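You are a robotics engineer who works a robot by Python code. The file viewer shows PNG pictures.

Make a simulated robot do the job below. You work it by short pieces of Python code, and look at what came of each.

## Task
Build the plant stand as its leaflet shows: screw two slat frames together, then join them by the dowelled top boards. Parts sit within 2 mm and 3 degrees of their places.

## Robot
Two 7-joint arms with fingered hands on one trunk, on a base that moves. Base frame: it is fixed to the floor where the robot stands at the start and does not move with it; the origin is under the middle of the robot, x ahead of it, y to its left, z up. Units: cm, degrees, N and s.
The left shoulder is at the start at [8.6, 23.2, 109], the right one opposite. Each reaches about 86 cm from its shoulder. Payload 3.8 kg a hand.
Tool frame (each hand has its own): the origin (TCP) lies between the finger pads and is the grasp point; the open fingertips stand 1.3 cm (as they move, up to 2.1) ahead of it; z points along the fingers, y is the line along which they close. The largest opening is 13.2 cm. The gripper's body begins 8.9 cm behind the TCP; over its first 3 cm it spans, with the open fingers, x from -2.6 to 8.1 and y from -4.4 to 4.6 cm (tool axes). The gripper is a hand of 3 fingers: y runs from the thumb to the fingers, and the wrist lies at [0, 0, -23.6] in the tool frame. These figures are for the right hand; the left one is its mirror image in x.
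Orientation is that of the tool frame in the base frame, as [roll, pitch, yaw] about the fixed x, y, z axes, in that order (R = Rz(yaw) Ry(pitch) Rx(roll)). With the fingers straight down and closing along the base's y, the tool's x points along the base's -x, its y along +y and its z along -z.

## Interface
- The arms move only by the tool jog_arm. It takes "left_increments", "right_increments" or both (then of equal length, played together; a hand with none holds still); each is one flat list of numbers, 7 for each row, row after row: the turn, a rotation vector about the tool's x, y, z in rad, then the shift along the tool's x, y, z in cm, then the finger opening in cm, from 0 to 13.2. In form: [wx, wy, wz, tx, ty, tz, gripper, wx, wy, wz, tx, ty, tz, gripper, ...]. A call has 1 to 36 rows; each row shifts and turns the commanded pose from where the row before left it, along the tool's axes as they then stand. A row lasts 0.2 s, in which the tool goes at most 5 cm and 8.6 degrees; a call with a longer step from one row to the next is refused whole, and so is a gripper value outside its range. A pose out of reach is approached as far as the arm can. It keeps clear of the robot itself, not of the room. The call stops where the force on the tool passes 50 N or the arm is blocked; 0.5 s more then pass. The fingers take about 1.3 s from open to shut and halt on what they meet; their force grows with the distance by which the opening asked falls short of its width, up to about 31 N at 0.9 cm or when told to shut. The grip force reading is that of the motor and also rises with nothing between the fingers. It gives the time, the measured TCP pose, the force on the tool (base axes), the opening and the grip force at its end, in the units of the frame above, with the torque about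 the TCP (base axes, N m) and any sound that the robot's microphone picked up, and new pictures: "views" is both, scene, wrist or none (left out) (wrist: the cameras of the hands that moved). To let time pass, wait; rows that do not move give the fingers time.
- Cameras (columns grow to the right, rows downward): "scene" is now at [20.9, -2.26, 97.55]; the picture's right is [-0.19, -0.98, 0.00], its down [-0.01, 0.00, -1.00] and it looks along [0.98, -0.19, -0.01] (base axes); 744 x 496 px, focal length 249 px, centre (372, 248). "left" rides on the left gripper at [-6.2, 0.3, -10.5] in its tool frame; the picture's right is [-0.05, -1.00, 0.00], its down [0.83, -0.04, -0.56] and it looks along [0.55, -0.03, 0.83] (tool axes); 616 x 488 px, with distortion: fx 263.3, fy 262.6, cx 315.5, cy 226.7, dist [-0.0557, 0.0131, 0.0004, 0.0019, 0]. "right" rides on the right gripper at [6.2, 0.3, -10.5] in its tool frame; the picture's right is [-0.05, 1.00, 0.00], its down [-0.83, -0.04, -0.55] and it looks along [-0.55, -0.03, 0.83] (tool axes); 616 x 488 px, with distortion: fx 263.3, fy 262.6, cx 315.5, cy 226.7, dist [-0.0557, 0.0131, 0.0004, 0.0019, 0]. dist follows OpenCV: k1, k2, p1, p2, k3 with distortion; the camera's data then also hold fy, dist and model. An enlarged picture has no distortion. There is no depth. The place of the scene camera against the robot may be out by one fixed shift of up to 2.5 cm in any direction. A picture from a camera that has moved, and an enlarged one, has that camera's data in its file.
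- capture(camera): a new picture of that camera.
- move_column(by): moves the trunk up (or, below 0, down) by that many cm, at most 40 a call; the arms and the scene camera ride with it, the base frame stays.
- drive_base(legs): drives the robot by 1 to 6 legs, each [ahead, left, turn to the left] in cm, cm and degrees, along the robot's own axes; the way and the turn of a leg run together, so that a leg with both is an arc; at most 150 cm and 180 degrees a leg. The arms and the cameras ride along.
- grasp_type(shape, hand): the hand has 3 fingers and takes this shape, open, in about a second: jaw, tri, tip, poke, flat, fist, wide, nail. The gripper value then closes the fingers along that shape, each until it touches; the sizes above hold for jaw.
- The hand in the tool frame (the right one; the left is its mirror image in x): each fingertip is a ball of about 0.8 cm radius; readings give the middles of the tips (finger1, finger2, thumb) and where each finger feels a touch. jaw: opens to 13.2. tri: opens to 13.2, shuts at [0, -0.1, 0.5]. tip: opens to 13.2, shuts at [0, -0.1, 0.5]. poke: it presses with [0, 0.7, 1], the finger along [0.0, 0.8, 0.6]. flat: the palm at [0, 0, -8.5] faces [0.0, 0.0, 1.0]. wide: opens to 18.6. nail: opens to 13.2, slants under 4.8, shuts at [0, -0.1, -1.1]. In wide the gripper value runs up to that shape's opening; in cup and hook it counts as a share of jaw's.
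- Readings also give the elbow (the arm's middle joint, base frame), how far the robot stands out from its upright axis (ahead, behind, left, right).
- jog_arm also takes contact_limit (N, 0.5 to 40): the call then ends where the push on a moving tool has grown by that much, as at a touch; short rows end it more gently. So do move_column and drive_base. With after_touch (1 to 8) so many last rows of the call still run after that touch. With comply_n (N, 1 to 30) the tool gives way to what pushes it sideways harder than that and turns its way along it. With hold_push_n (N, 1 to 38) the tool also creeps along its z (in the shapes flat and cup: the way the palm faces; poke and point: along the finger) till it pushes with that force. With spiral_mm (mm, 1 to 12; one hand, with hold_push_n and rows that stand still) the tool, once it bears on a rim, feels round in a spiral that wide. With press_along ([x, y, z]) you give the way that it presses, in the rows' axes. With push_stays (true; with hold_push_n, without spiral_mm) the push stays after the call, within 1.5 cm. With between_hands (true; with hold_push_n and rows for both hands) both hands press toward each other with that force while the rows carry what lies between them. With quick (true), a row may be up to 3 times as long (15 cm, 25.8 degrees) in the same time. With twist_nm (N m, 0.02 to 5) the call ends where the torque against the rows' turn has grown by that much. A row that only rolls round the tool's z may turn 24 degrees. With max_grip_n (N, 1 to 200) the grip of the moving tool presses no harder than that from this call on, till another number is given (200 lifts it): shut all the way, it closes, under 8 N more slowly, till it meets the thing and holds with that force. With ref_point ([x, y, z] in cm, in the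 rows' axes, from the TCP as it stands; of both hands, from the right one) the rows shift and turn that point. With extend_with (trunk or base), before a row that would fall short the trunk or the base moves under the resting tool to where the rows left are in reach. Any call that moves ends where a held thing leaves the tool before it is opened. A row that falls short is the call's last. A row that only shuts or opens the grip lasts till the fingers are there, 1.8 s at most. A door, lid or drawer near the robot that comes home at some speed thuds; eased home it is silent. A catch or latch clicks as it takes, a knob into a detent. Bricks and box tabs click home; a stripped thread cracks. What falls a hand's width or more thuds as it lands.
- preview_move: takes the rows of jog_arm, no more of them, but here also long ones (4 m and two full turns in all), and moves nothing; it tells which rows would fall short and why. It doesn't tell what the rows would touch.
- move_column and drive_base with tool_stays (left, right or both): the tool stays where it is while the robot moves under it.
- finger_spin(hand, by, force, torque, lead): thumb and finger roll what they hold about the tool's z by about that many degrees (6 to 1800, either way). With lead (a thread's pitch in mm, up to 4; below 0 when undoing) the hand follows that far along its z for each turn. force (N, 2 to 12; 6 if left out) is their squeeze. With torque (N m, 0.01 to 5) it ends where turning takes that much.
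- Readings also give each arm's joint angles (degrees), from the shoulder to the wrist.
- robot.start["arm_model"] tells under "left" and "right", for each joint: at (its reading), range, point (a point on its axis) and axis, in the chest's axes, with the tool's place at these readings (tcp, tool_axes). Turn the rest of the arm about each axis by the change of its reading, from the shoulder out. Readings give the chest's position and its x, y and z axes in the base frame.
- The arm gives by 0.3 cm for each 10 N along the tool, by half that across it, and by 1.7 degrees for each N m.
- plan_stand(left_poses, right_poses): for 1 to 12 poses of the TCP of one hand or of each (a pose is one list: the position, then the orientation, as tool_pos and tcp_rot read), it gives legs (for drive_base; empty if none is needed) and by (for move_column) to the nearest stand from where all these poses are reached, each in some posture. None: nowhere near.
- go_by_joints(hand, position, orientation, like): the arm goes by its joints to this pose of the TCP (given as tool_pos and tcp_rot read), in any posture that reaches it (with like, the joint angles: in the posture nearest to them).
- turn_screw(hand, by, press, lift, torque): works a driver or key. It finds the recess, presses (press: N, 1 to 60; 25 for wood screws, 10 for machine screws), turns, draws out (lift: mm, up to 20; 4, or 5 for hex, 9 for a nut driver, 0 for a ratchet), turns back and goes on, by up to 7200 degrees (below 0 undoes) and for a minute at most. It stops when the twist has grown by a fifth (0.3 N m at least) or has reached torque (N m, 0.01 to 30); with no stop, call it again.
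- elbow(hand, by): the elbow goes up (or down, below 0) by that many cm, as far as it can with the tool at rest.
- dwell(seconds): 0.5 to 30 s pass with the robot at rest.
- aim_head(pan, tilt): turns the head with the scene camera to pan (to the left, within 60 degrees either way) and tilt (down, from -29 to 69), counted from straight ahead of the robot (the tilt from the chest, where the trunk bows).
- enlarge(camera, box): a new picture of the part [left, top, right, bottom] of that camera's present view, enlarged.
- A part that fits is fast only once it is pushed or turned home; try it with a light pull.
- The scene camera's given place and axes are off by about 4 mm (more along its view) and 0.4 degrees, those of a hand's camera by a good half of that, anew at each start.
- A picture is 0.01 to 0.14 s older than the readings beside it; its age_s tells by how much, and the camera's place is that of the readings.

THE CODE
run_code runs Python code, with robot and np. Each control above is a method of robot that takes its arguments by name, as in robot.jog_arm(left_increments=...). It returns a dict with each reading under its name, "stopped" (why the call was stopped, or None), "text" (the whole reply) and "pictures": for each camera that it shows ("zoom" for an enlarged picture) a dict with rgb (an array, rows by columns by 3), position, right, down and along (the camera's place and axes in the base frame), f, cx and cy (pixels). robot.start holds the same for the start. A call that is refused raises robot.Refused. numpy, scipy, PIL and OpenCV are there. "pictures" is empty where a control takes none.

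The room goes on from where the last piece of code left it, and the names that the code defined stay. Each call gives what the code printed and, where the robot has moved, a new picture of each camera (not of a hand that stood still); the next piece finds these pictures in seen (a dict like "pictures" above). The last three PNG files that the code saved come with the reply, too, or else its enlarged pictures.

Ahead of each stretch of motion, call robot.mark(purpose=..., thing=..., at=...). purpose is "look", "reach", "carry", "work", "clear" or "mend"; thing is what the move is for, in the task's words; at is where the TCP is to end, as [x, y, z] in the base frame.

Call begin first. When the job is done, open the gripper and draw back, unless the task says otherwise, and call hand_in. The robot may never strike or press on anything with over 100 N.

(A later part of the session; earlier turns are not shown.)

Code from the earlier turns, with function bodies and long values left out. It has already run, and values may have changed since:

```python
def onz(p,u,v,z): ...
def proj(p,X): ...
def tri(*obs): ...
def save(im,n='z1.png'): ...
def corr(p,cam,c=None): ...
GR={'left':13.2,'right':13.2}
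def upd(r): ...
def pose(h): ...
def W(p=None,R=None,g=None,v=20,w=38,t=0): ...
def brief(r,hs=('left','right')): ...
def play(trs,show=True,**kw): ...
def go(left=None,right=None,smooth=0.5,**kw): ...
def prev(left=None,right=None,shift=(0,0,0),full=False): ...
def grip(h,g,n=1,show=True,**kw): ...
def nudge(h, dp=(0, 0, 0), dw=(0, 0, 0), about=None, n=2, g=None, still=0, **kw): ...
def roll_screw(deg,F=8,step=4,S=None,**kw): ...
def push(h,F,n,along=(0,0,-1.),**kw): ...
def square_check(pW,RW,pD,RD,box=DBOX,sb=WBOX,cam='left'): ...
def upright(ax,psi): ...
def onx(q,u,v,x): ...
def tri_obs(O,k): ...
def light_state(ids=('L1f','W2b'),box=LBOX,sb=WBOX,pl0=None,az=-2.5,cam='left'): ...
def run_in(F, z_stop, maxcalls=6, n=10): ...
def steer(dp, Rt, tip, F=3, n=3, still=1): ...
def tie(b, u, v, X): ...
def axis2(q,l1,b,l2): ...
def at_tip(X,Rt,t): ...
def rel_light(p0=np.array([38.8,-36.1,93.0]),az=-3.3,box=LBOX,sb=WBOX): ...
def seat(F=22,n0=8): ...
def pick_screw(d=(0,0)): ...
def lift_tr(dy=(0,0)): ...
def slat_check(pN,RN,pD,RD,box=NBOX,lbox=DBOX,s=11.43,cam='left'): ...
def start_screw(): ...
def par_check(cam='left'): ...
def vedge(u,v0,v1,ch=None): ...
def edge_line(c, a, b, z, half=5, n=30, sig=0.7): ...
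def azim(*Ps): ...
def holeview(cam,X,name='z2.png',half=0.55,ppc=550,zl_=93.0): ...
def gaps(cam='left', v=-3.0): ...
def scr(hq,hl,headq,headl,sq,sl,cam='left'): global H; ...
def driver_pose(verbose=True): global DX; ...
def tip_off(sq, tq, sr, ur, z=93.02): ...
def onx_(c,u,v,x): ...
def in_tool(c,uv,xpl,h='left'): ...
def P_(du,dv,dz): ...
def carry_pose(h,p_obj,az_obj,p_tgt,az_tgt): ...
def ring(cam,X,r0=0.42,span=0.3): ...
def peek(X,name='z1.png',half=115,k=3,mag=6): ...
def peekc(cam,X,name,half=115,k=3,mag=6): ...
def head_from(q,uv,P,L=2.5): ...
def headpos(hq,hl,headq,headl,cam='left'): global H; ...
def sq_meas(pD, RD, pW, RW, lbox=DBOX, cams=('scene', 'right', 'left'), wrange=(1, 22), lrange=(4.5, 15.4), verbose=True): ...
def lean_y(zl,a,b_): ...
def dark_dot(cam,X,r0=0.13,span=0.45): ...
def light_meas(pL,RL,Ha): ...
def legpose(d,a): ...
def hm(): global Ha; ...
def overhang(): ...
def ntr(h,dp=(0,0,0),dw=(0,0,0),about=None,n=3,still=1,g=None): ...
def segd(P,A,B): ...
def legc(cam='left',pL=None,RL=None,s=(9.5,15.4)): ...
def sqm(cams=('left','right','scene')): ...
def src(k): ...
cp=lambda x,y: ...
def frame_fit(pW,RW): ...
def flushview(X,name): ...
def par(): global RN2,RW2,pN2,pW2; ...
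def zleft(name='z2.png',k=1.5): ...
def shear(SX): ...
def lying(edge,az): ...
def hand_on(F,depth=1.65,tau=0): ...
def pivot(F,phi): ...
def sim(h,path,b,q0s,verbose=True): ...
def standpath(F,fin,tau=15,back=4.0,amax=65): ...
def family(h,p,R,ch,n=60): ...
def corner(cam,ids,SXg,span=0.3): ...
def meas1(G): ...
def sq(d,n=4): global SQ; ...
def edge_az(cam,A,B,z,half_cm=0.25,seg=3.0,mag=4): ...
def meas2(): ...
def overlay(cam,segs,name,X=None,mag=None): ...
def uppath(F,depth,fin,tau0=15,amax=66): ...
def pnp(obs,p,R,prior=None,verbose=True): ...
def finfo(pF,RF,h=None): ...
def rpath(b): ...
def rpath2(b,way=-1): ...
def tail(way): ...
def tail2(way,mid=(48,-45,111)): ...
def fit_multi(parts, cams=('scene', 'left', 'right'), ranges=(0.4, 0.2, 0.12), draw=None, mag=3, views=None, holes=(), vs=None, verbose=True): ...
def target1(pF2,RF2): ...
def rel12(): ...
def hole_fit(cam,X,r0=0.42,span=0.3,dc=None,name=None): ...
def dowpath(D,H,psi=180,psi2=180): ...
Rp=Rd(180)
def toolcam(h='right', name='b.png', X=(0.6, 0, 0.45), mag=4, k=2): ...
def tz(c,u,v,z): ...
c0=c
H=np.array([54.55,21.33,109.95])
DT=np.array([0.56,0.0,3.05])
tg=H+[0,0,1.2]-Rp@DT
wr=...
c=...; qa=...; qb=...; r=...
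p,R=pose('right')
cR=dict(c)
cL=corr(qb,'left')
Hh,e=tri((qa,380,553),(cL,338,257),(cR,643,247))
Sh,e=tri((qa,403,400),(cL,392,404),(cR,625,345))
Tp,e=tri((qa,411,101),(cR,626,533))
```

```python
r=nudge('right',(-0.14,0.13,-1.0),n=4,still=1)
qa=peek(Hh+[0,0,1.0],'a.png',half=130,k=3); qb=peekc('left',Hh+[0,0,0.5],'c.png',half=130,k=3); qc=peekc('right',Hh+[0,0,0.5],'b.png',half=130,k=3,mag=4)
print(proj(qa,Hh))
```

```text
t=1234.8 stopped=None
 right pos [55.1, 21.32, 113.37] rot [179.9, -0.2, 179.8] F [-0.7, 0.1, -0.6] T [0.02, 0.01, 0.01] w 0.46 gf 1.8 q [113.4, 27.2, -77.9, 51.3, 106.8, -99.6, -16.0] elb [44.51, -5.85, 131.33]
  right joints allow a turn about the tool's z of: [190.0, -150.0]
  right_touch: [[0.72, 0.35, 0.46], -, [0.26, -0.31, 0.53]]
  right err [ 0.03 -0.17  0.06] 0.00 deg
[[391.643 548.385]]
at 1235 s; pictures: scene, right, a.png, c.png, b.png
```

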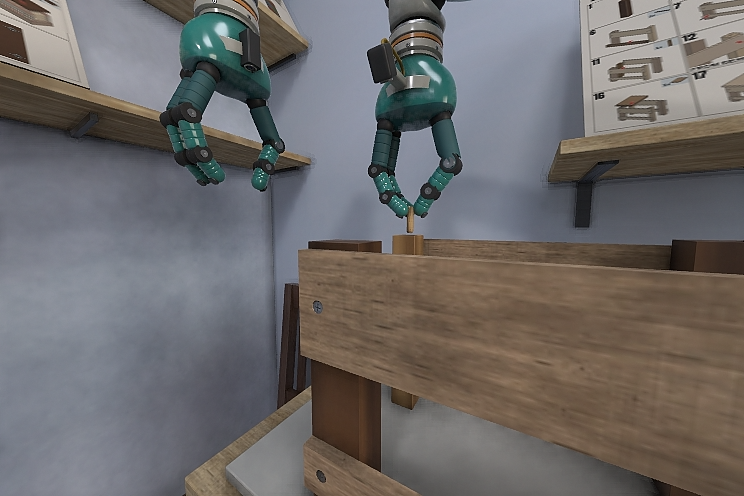

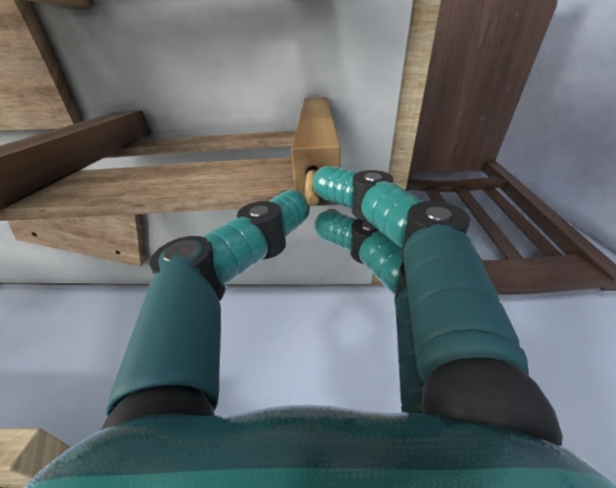

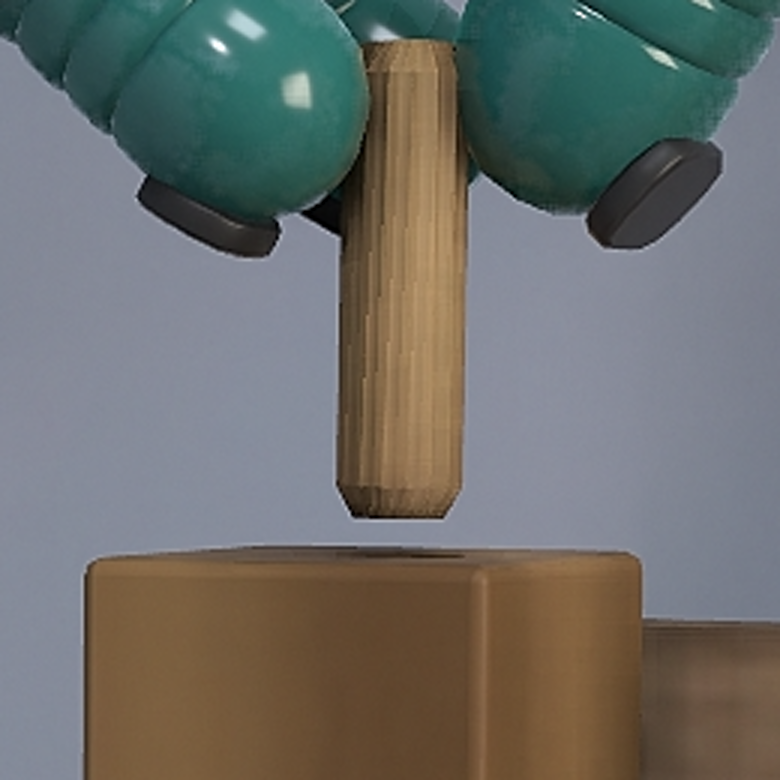

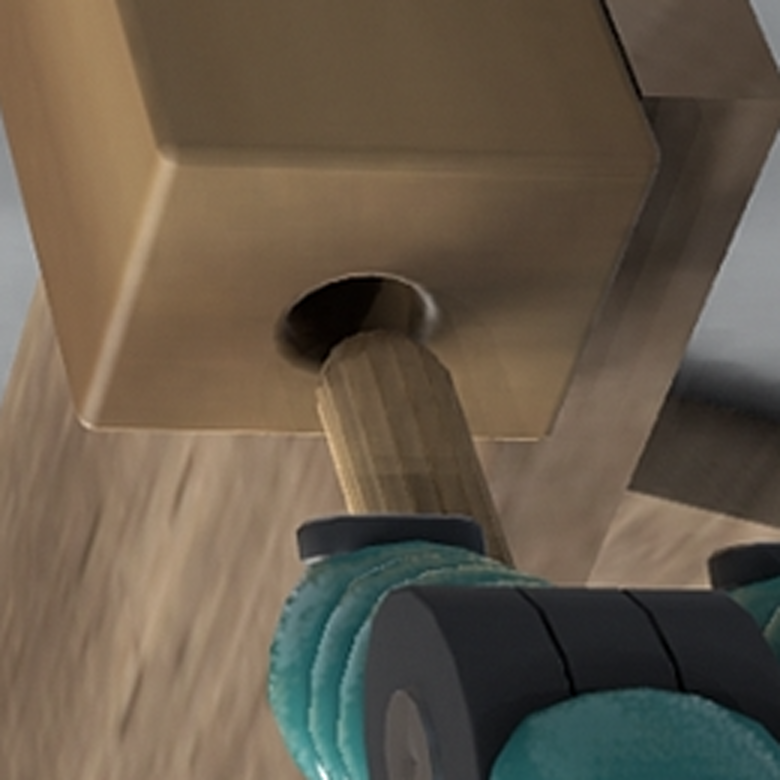

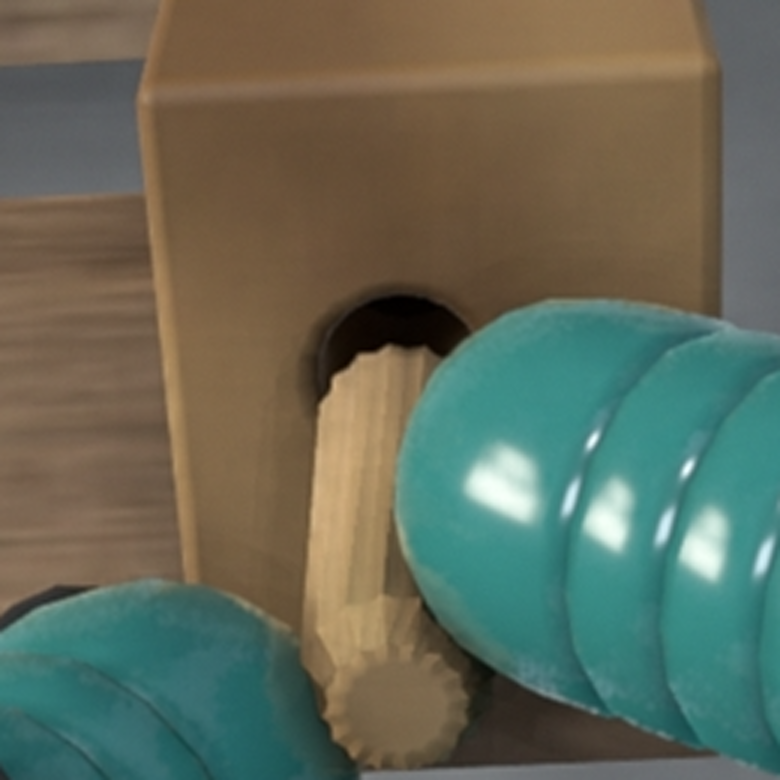

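```python
robot.mark(purpose='work',thing='dowel',at=(pose('right')[0]+[0,0,-1.7]).round(1).tolist())
r=nudge('right',(-0.03,0,-1.0),n=5,still=2); print(r['right_mean force'] if 'right_mean force' in r else '')
qa=peek(Hh+[0,0,1.0],'a.png',half=130,k=3); qb=peekc('left',Hh+[0,0,0.5],'c.png',half=130,k=3); qc=peekc('right',Hh+[0,0,0.5],'b.png',half=130,k=3,mag=4)
```

```text
t=1236.3 stopped=None
 right pos [55.05, 21.34, 112.26] rot [179.9, -0.2, 179.8] F [0.0, -1.1, -0.1] T [0.0, -0.02, 0.02] w 0.46 gf 2.5 q [112.4, 27.5, -77.9, 53.0, 106.3, -98.5, -15.1] elb [44.63, -5.98, 130.68]
  right joints allow a turn about the tool's z of: [190.0, -150.0]
  right_touch: [[0.73, 0.29, 0.41], -, [0.37, -0.41, 0.41]]
  right err [-0.02  0.02 -0.11] 0.00 deg
[-0.19, -0.76, 1.36]
at 1236 s; pictures: scene, right, a.png, c.png, b.png
```

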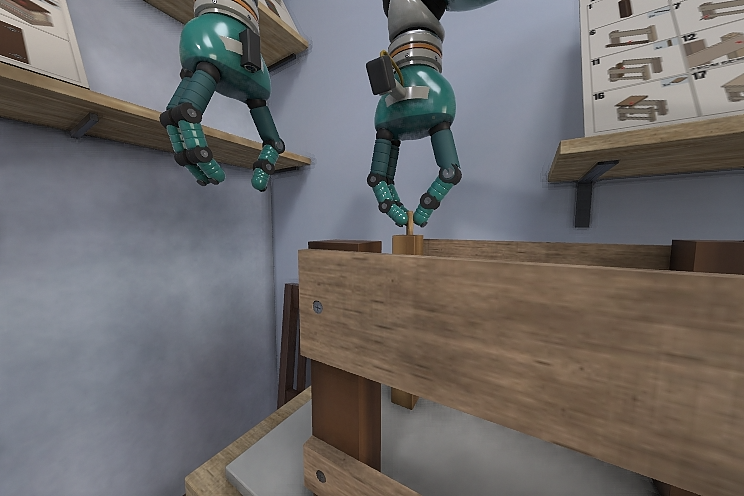

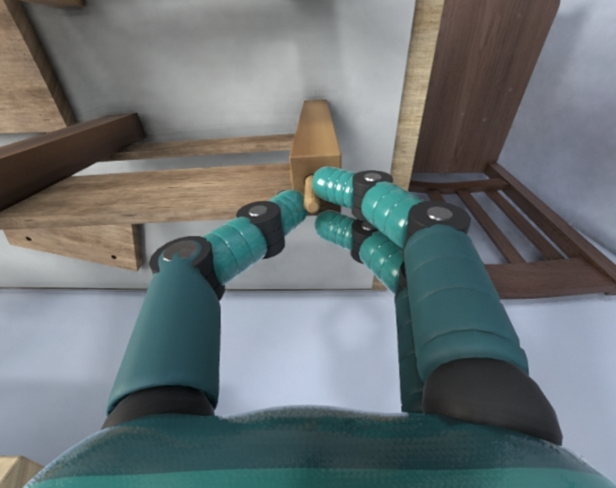

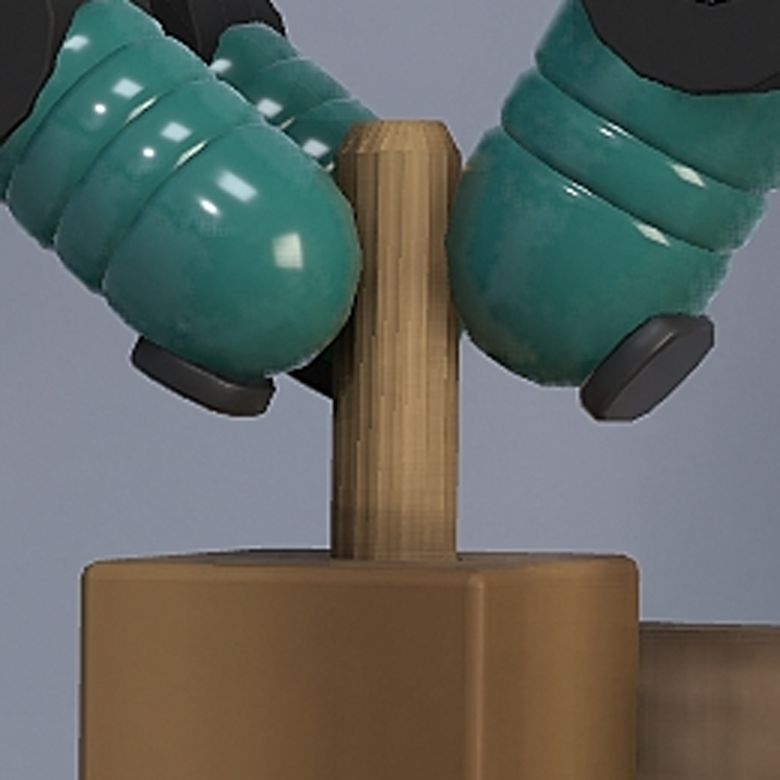

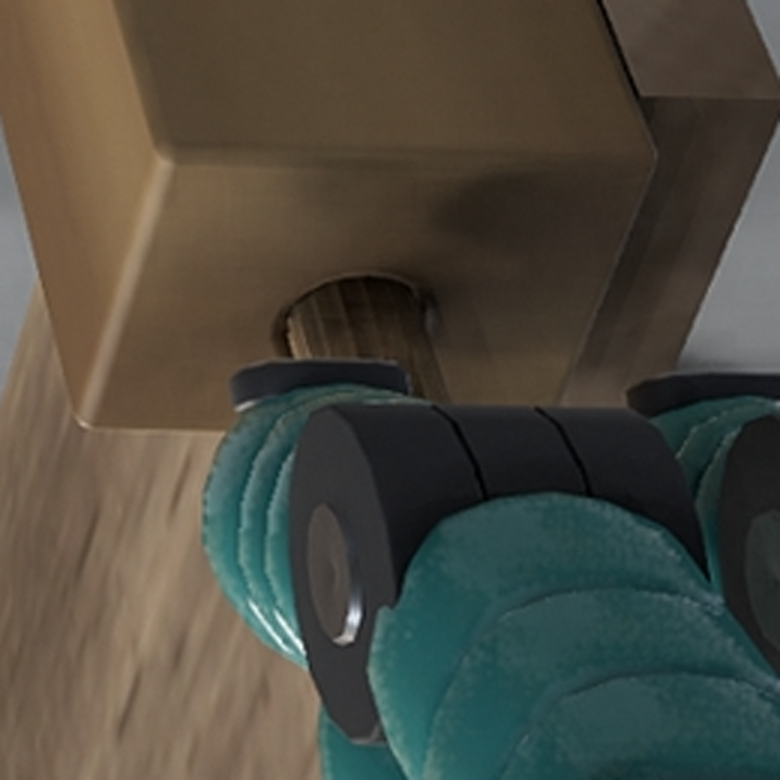

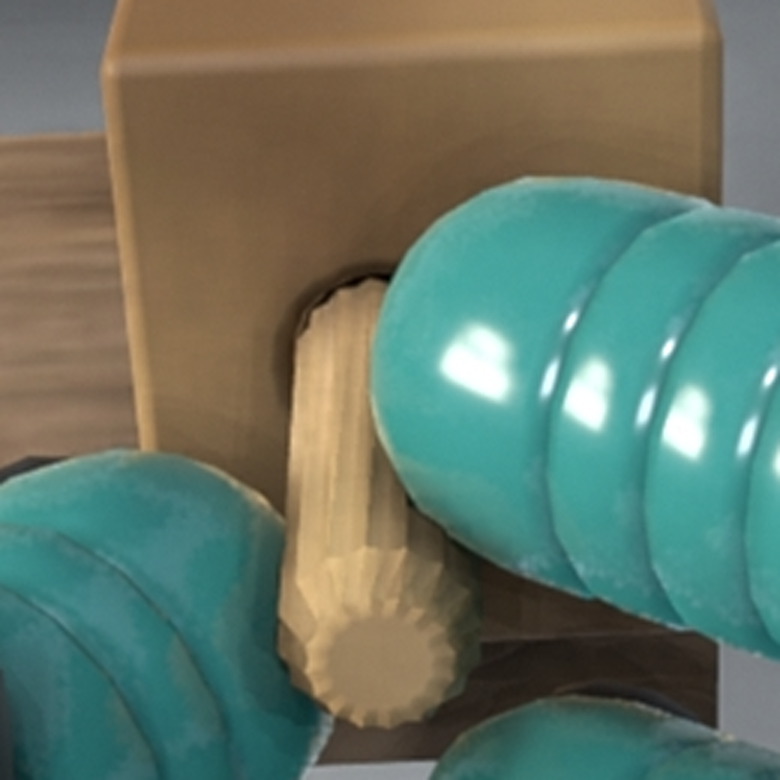

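```python
p,R=pose('right')
tr=[(p,R,0.35),(p+[0,-0.06,0],R,0.35),(p+[0,-0.12,0],R,0.35),(p+[0,-0.12,0],R,0.35)]+[(p+[0,-0.12,-0.85*a],R,0.35) for a in(.2,.4,.6,.8,1,1,1)]
r=play({'right':tr},max_grip_n=12); print(r.get('right_mean force'),r['right_fingertips'])
qa=peek(Hh+[0,0,1.0],'a.png',half=130,k=3); qb=peekc('left',Hh+[0,0,0.5],'c.png',half=130,k=3); qc=peekc('right',Hh+[0,0,0.5],'b.png',half=130,k=3,mag=4)
```

```text
t=1238.5 stopped=None
 right pos [55.02, 21.28, 111.46] rot [179.9, -0.2, 179.8] F [0.4, 0.1, 0.4] T [0.02, -0.01, 0.01] w 0.20 gf 0.7 q [111.5, 27.9, -77.9, 54.4, 105.9, -97.8, -14.4] elb [44.9, -6.63, 130.45]
  right joints allow a turn about the tool's z of: [190.0, -150.0]
  right_touch: [-, -, [0.18, -0.26, 0.54]]
  right err [-0.03  0.06  0.05] 0.00 deg
[-0.44, -1.13, 0.28] [[1.19, 0.9, 0.46], [-1.24, 0.9, 0.42], [-0.01, -1.13, 0.43]]
at 1239 s; pictures: scene, right, a.png, c.png, b.png
```

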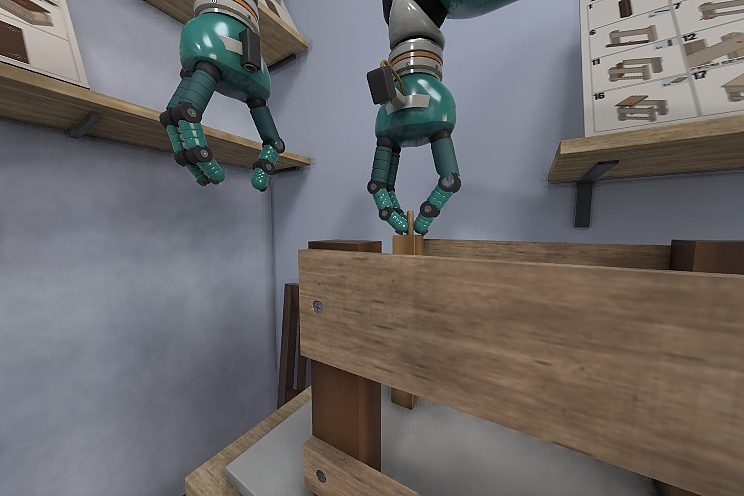

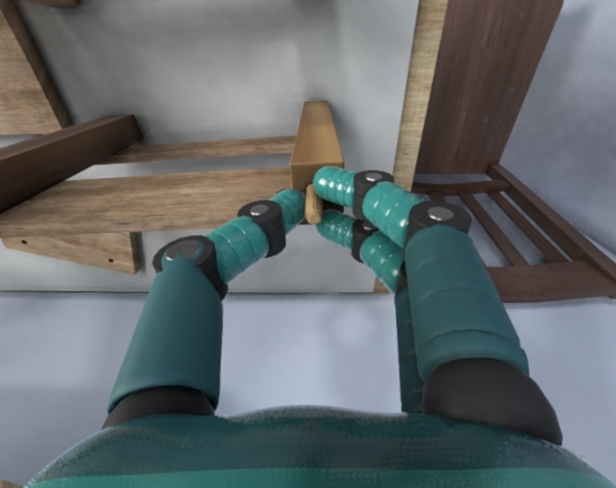

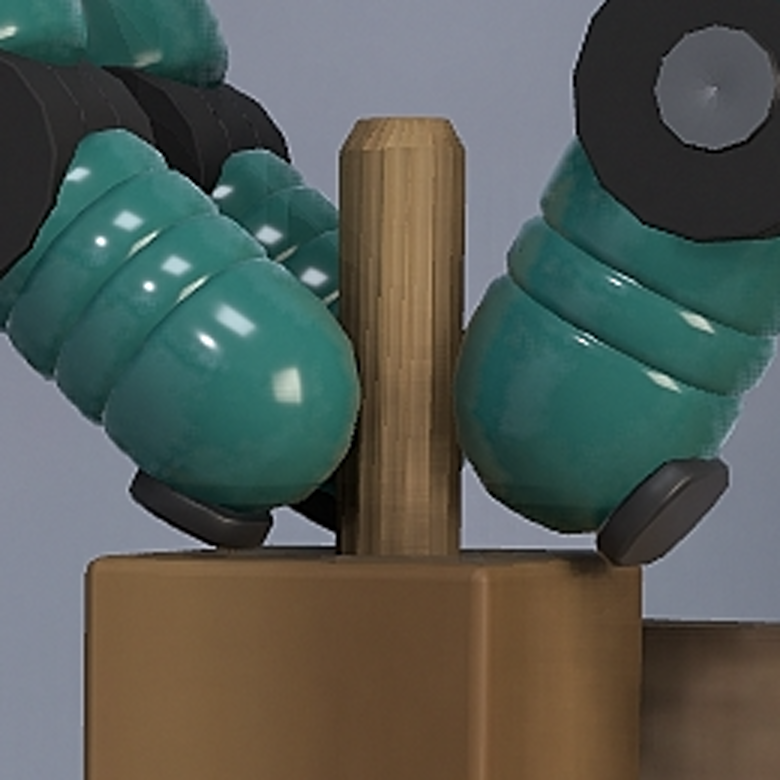

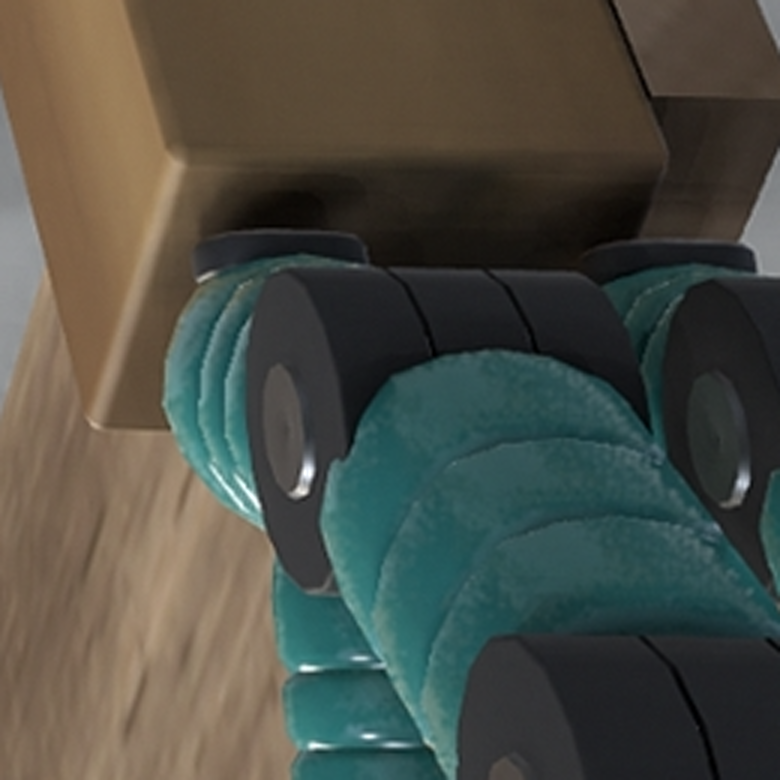

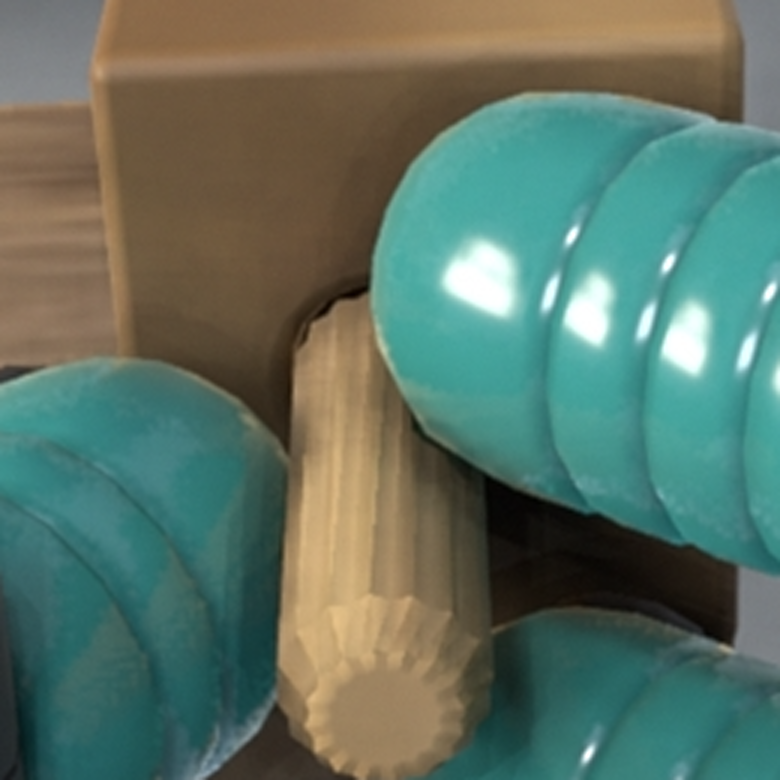

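```python
p,R=pose('right')
r=go(right=[W(p+[0,0.05,0.1],R,2.0,t=0.4),W(p+[0,0.1,3.1],R,2.0,v=6),W([54.45,21.5,114.65],R,2.0,v=4)],smooth=0.3,show=False)
r=grip('right',0,n=2,max_grip_n=200)
qa=peek(Hh+[0,0,2.5],'a.png',half=130,k=3); qb=peekc('left',Hh+[0,0,2.5],'c.png',half=130,k=3); qc=peekc('right',Hh+[0,0,2.5],'b.png',half=130,k=3,mag=4)
```

```text
t=1242.5 stopped=None
 right pos [54.47, 21.5, 114.65] rot [179.9, -0.2, 179.8] F [0.4, 0.3, -0.6] T [-0.01, -0.01, 0.03] w 0.02 gf 30.7 q [115.2, 27.1, -78.7, 50.9, 108.5, -100.1, -15.7] elb [44.23, -5.83, 131.94]
  right joints allow a turn about the tool's z of: [190.0, -150.0]
  tips [[1.25, 0.22, 0.27], [-1.2, -0.06, 0.23], [-0.02, -0.02, 0.09]]
at 1243 s; pictures: scene, right, a.png, c.png, b.png
```

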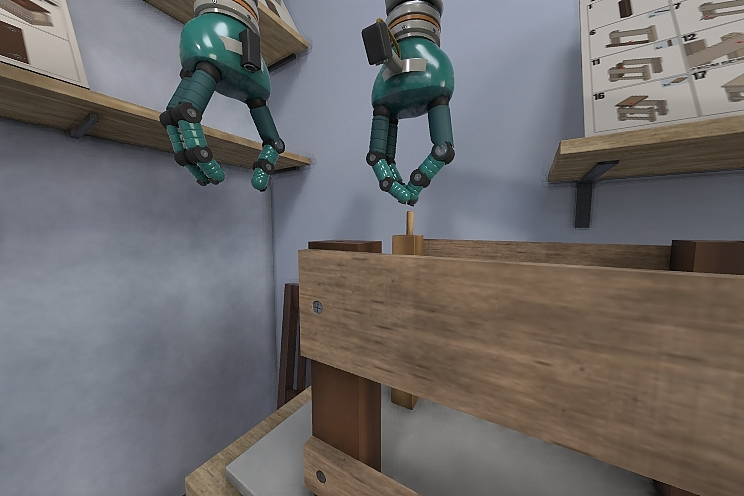

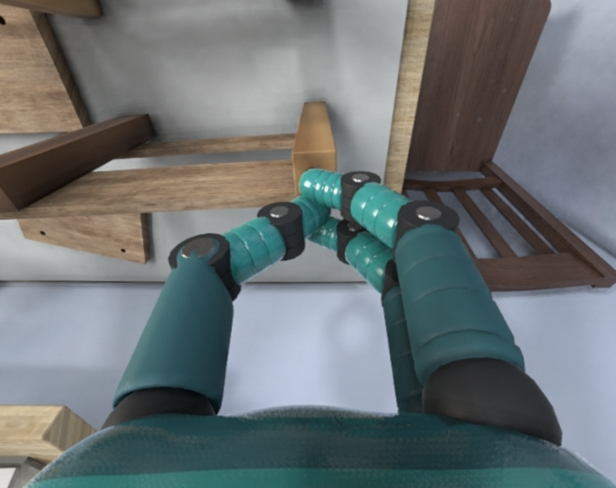

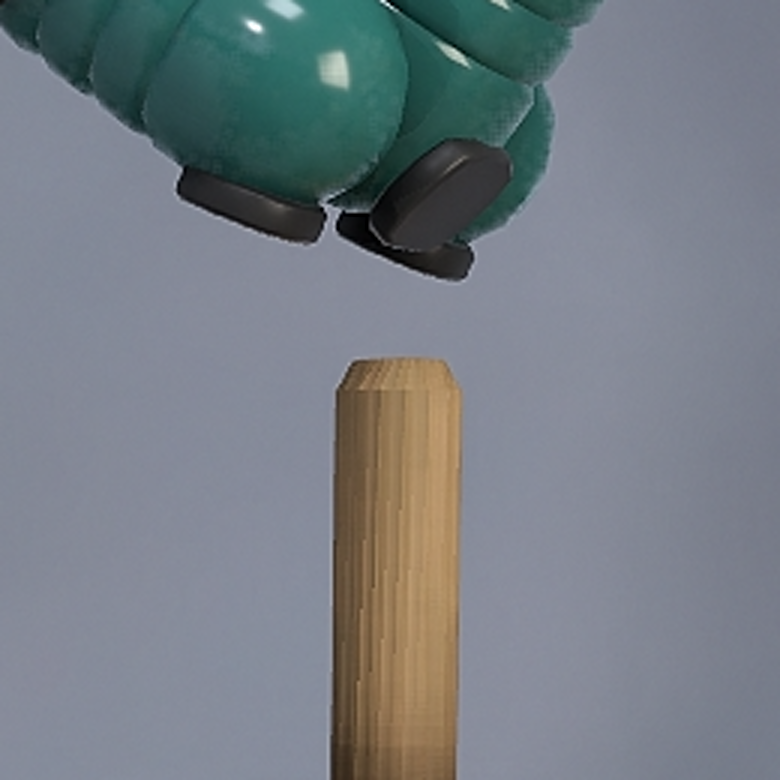

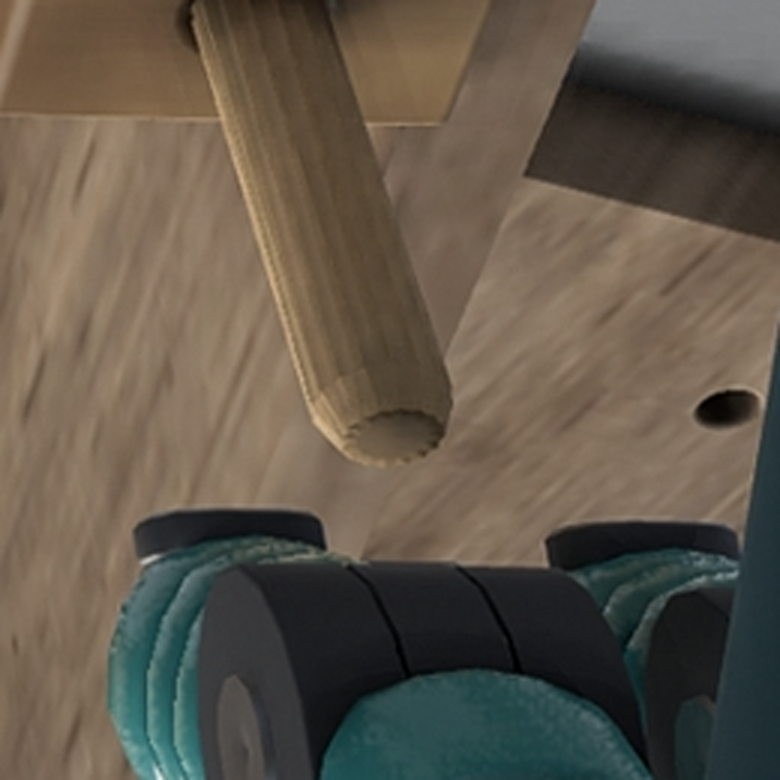

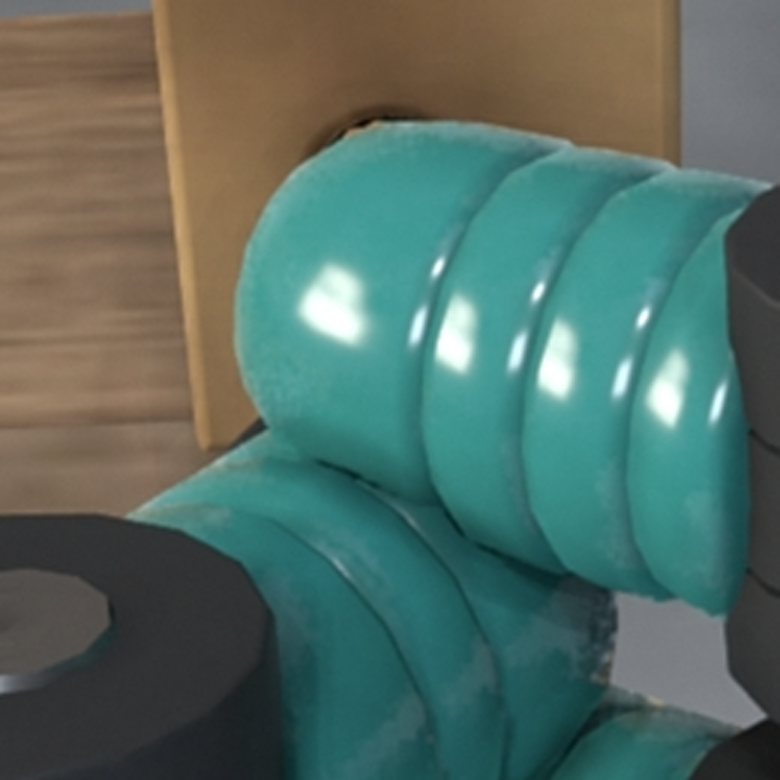

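```python
r=push('right',14,10); brief(r,('right',)); print(r['right_fingertips'])
qa=peek(Hh+[0,0,1.5],'a.png',half=130,k=3); qb=peekc('left',Hh+[0,0,1.0],'c.png',half=130,k=3)
```

```text
t=1245.0 stopped=None
 right pos [54.29, 21.75, 112.91] rot [179.5, -0.1, -180.0] F [0.2, 2.2, 6.8] T [0.01, 0.01, 0.0] w 0.02 gf 31.0 q [113.4, 27.7, -78.5, 53.8, 107.5, -98.2, -14.3] elb [44.5, -6.19, 131.0]
  right joints allow a turn about the tool's z of: [190.0, -160.0]
[[1.16, -0.08, 0.17], [-1.22, -0.31, 0.2], [-0.03, 0.3, -0.11]]
at 1245 s; pictures: scene, right, a.png, c.png
```

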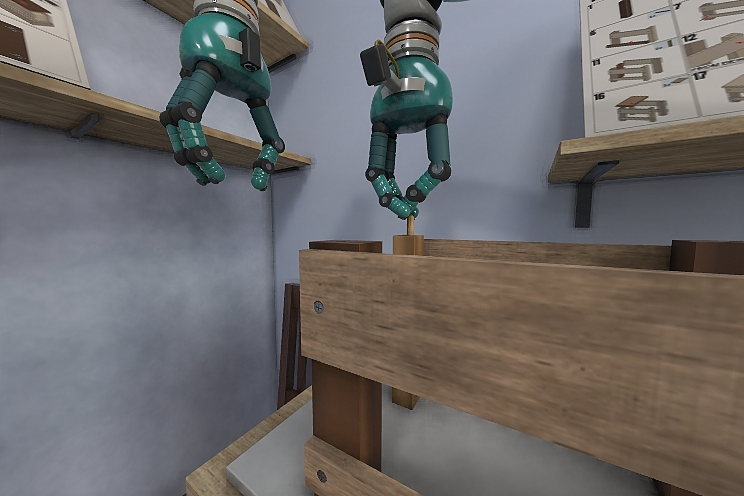

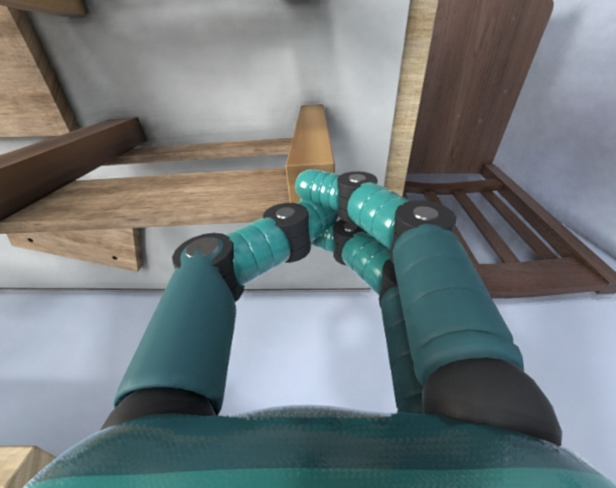

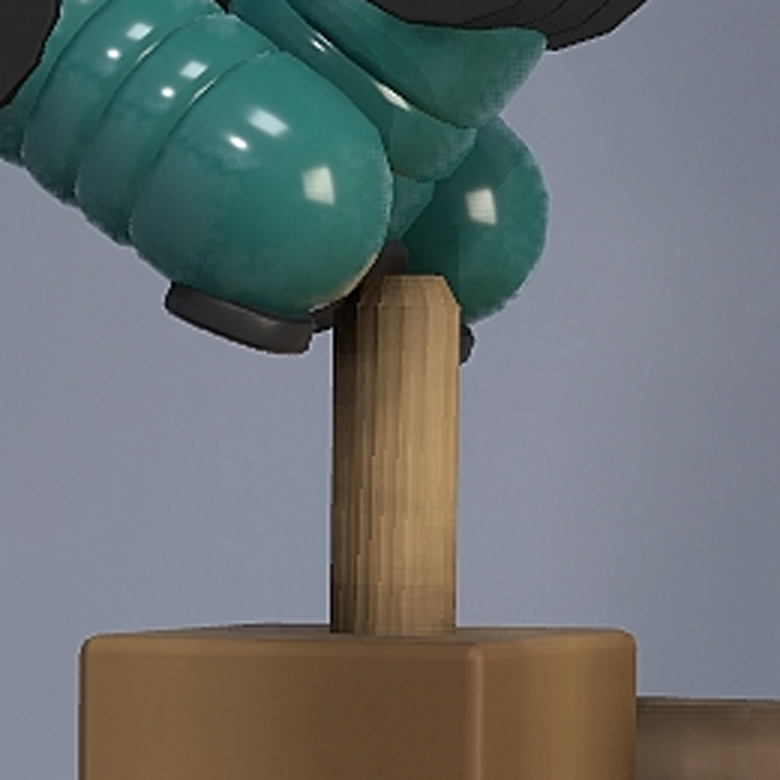

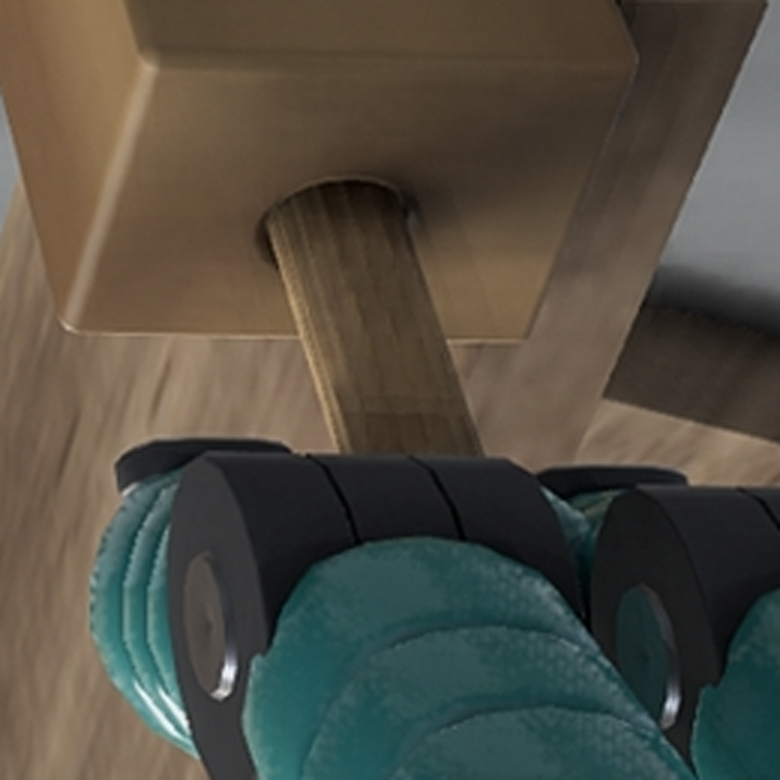

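```python
p,R=pose('right')
r=play({'right':[(p,R,0),(p+[0,0,0.6],R,0),(p+[0.05,-0.25,1.0],R,0),(p+[0.12,-0.55,1.0],R,0),(p+[0.12,-0.55,1.0],R,0)]})
r=push('right',14,10); brief(r,('right',)); print(r['right_fingertips'])
qa=peek(Hh+[0,0,1.5],'a.png',half=130,k=3); qb=peekc('left',Hh+[0,0,1.0],'c.png',half=130,k=3)
```

```text
t=1246.1 stopped=None
 right pos [54.61, 20.88, 113.54] rot [179.7, -0.1, 179.8] F [-0.4, -0.5, -0.2] T [-0.01, -0.02, 0.02] w 0.02 gf 31.3 q [113.6, 28.6, -78.2, 54.2, 107.5, -99.1, -14.5] elb [44.48, -6.49, 131.21]
  right joints allow a turn about the tool's z of: [190.0, -150.0]
  right err [ 0.2  -0.32 -0.37] 0.28 deg
t=1248.3 stopped=None
 right pos [54.57, 20.82, 113.02] rot [179.3, -0.1, 179.9] F [-0.4, -2.3, 13.3] T [0.04, -0.02, 0.0] w 0.02 gf 31.3 q [112.8, 28.9, -78.0, 55.2, 107.1, -98.4, -14.1] elb [44.82, -6.82, 131.22]
  right joints allow a turn about the tool's z of: [190.0, -160.0]
[[1.16, -0.08, 0.17], [-1.22, -0.31, 0.2], [-0.03, 0.37, -0.01]]
at 1248 s; pictures: scene, right, left, a.png, c.png
```

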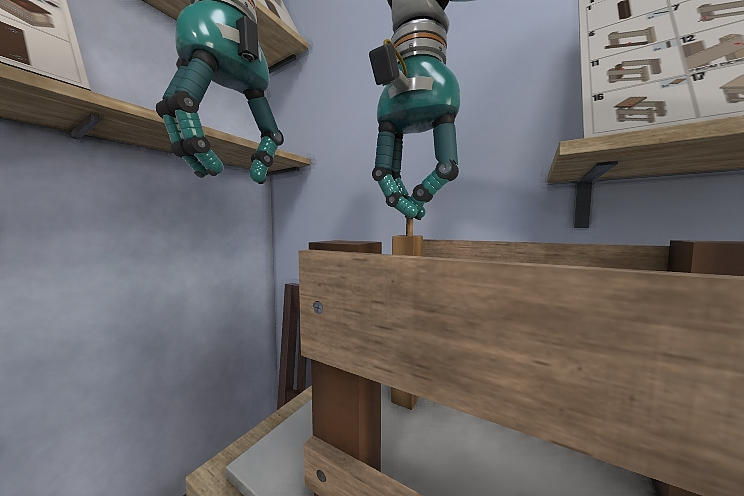

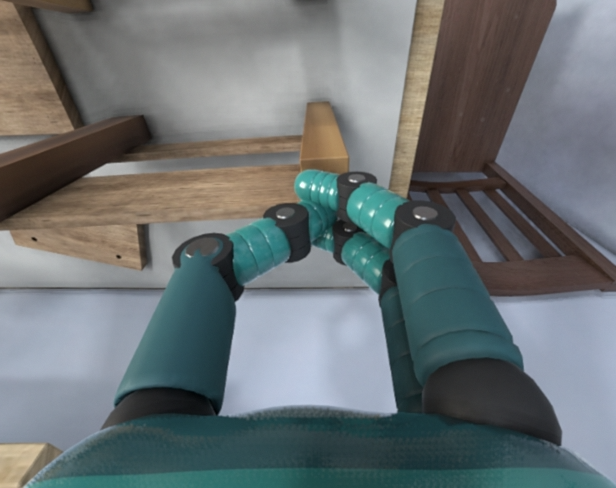

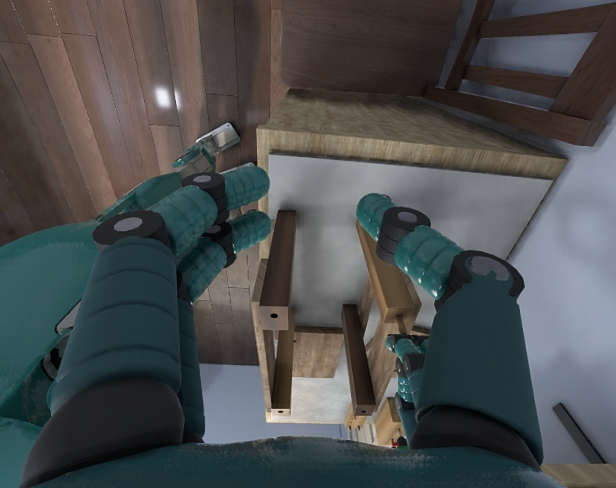

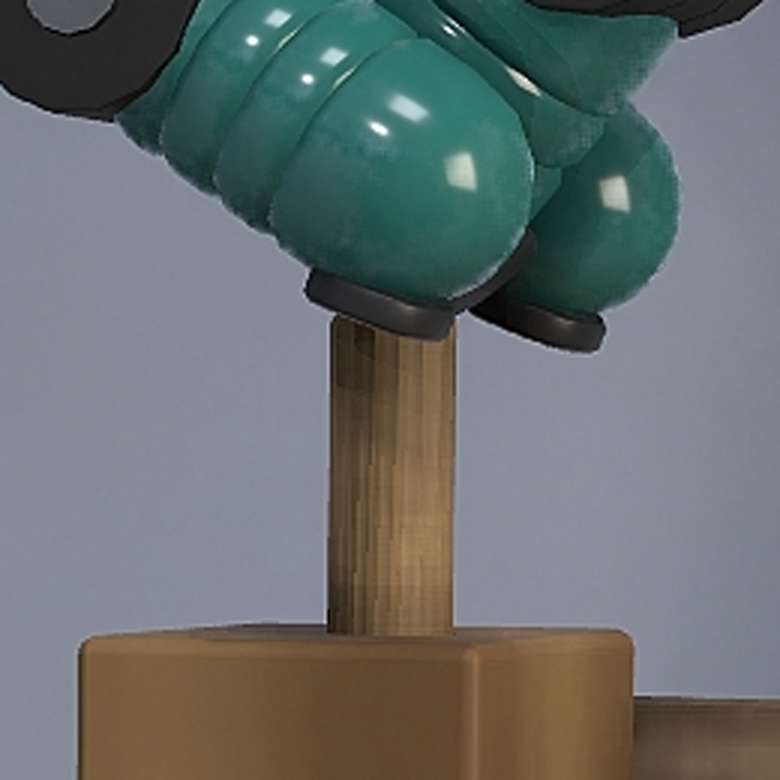

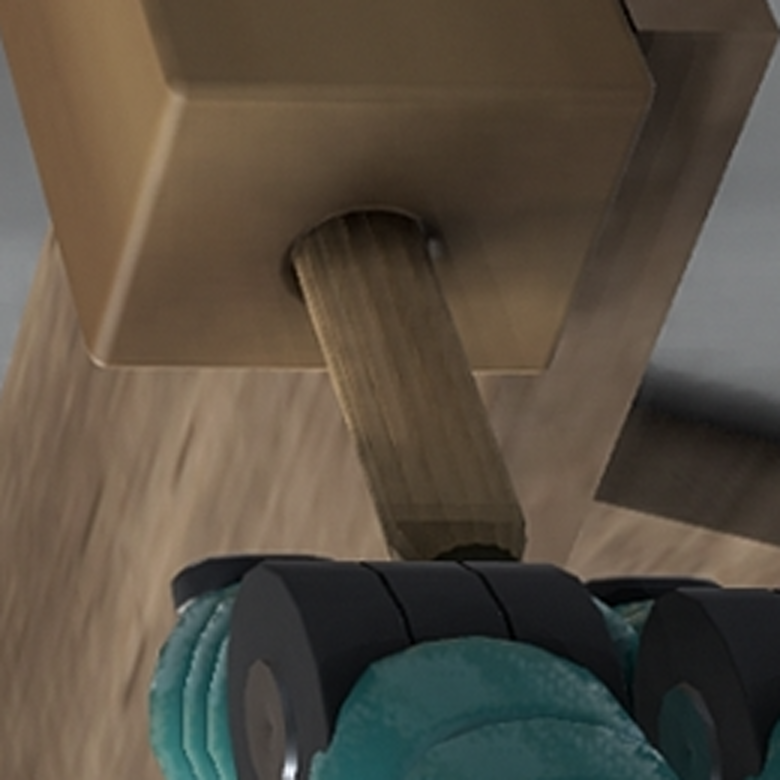

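```python
r=push('right',26,10); brief(r,('right',)); print(r['right_fingertips'])
qa=peek(Hh+[0,0,1.5],'a.png',half=130,k=3); qb=peekc('left',Hh+[0,0,1.0],'c.png',half=130,k=3)
```

```text
t=1250.5 stopped=None
 right pos [54.63, 20.7, 112.49] rot [179.2, 0.1, 179.7] F [1.6, -3.6, 25.3] T [0.1, -0.01, 0.01] w 0.02 gf 30.8 q [112.1, 29.4, -77.8, 56.6, 106.5, -97.6, -13.3] elb [45.21, -7.0, 130.68]
  right joints allow a turn about the tool's z of: [190.0, -160.0]
[[1.16, -0.08, 0.17], [-1.22, -0.31, 0.2], [-0.04, 0.41, -0.18]]
at 1251 s; pictures: scene, right, a.png, c.png
```

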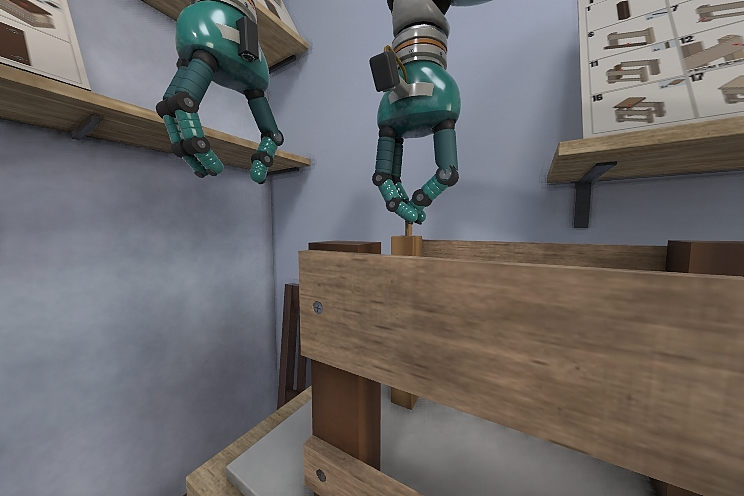

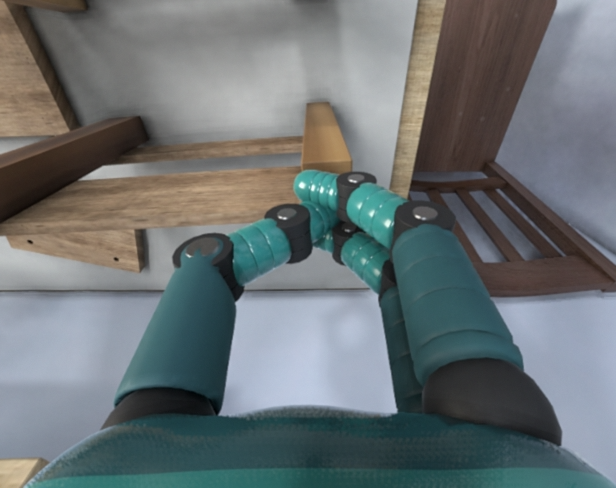

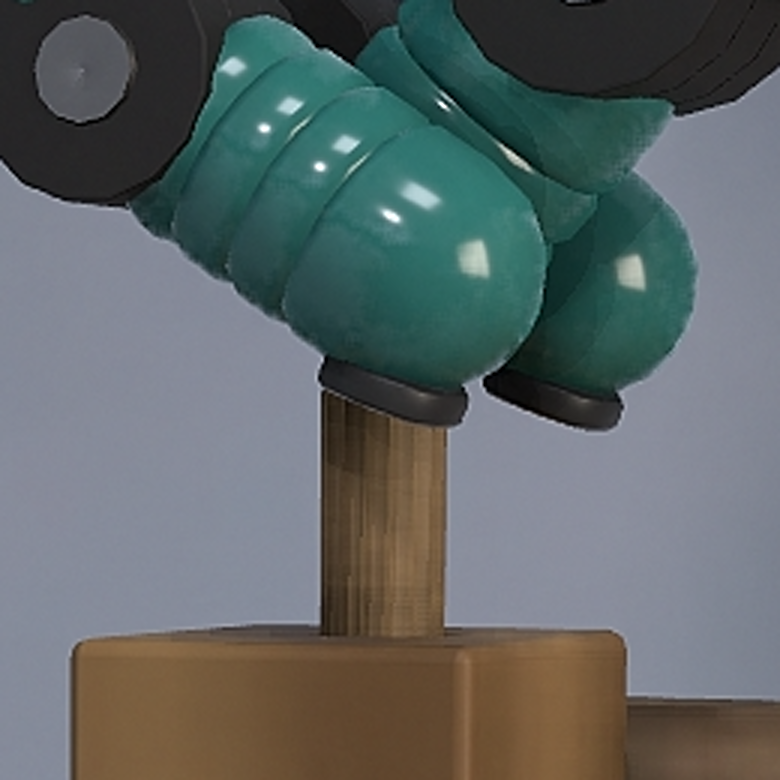

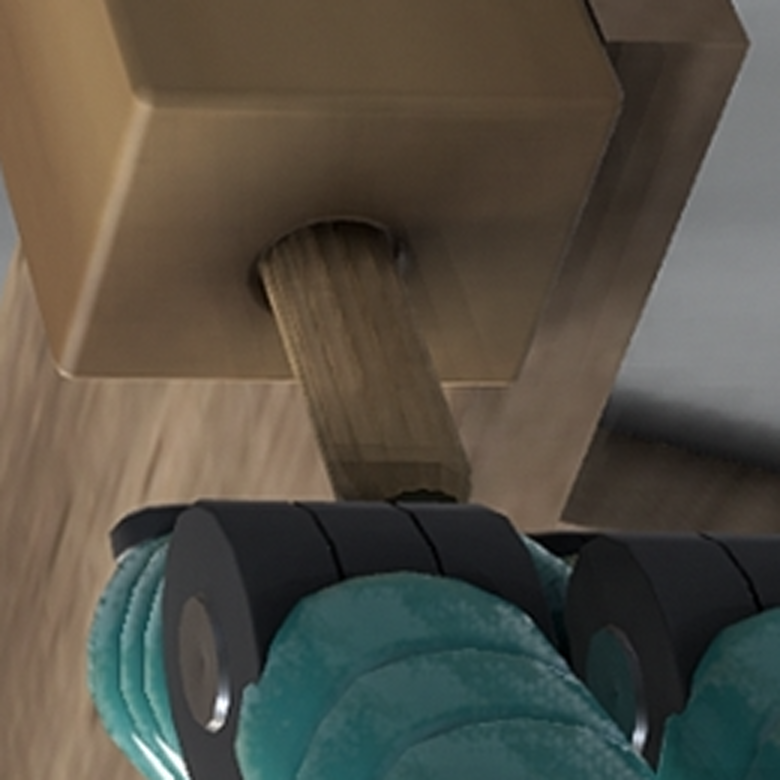

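```python
def push_shift(h,F,n,dp=(0,0,0),k=3,**kw):
    p,R=pose(h); d=(R.T@np.array(dp,float)/k).tolist()
    return upd(robot.jog_arm(**{h+'_increments':[0,0,0,*d,GR[h]]*k+[0,0,0,0,0,0,GR[h]]*(n-k)},hold_push_n=F,press_along=(R.T@[0,0,-1.]).round(4).tolist(),**kw))
r=push_shift('right',37,11,(0.18,-0.25,0)); brief(r,('right',)); print(r['right_fingertips'])
qa=peek(Hh+[0,0,1.5],'a.png',half=130,k=3); qb=peekc('left',Hh+[0,0,1.0],'c.png',half=130,k=3)
```

```text
t=1253.4 stopped=None
 right pos [54.85, 20.46, 110.05] rot [178.8, 0.5, 179.9] F [-1.0, -6.0, 33.0] T [0.1, -0.16, 0.08] w 0.02 gf 24.6 q [109.5, 30.5, -77.9, 60.3, 104.9, -95.1, -11.9] elb [45.86, -8.24, 129.63]
  right joints allow a turn about the tool's z of: [190.0, -160.0]
  right_touch: [-, [-1.31, -2.06, 0.03], [0.07, 1.73, -0.22]]
[[1.17, -1.06, -0.18], [-1.22, -1.78, -0.59], [0.05, 1.66, -0.85]]
at 1254 s; pictures: scene, right, a.png, c.png
```

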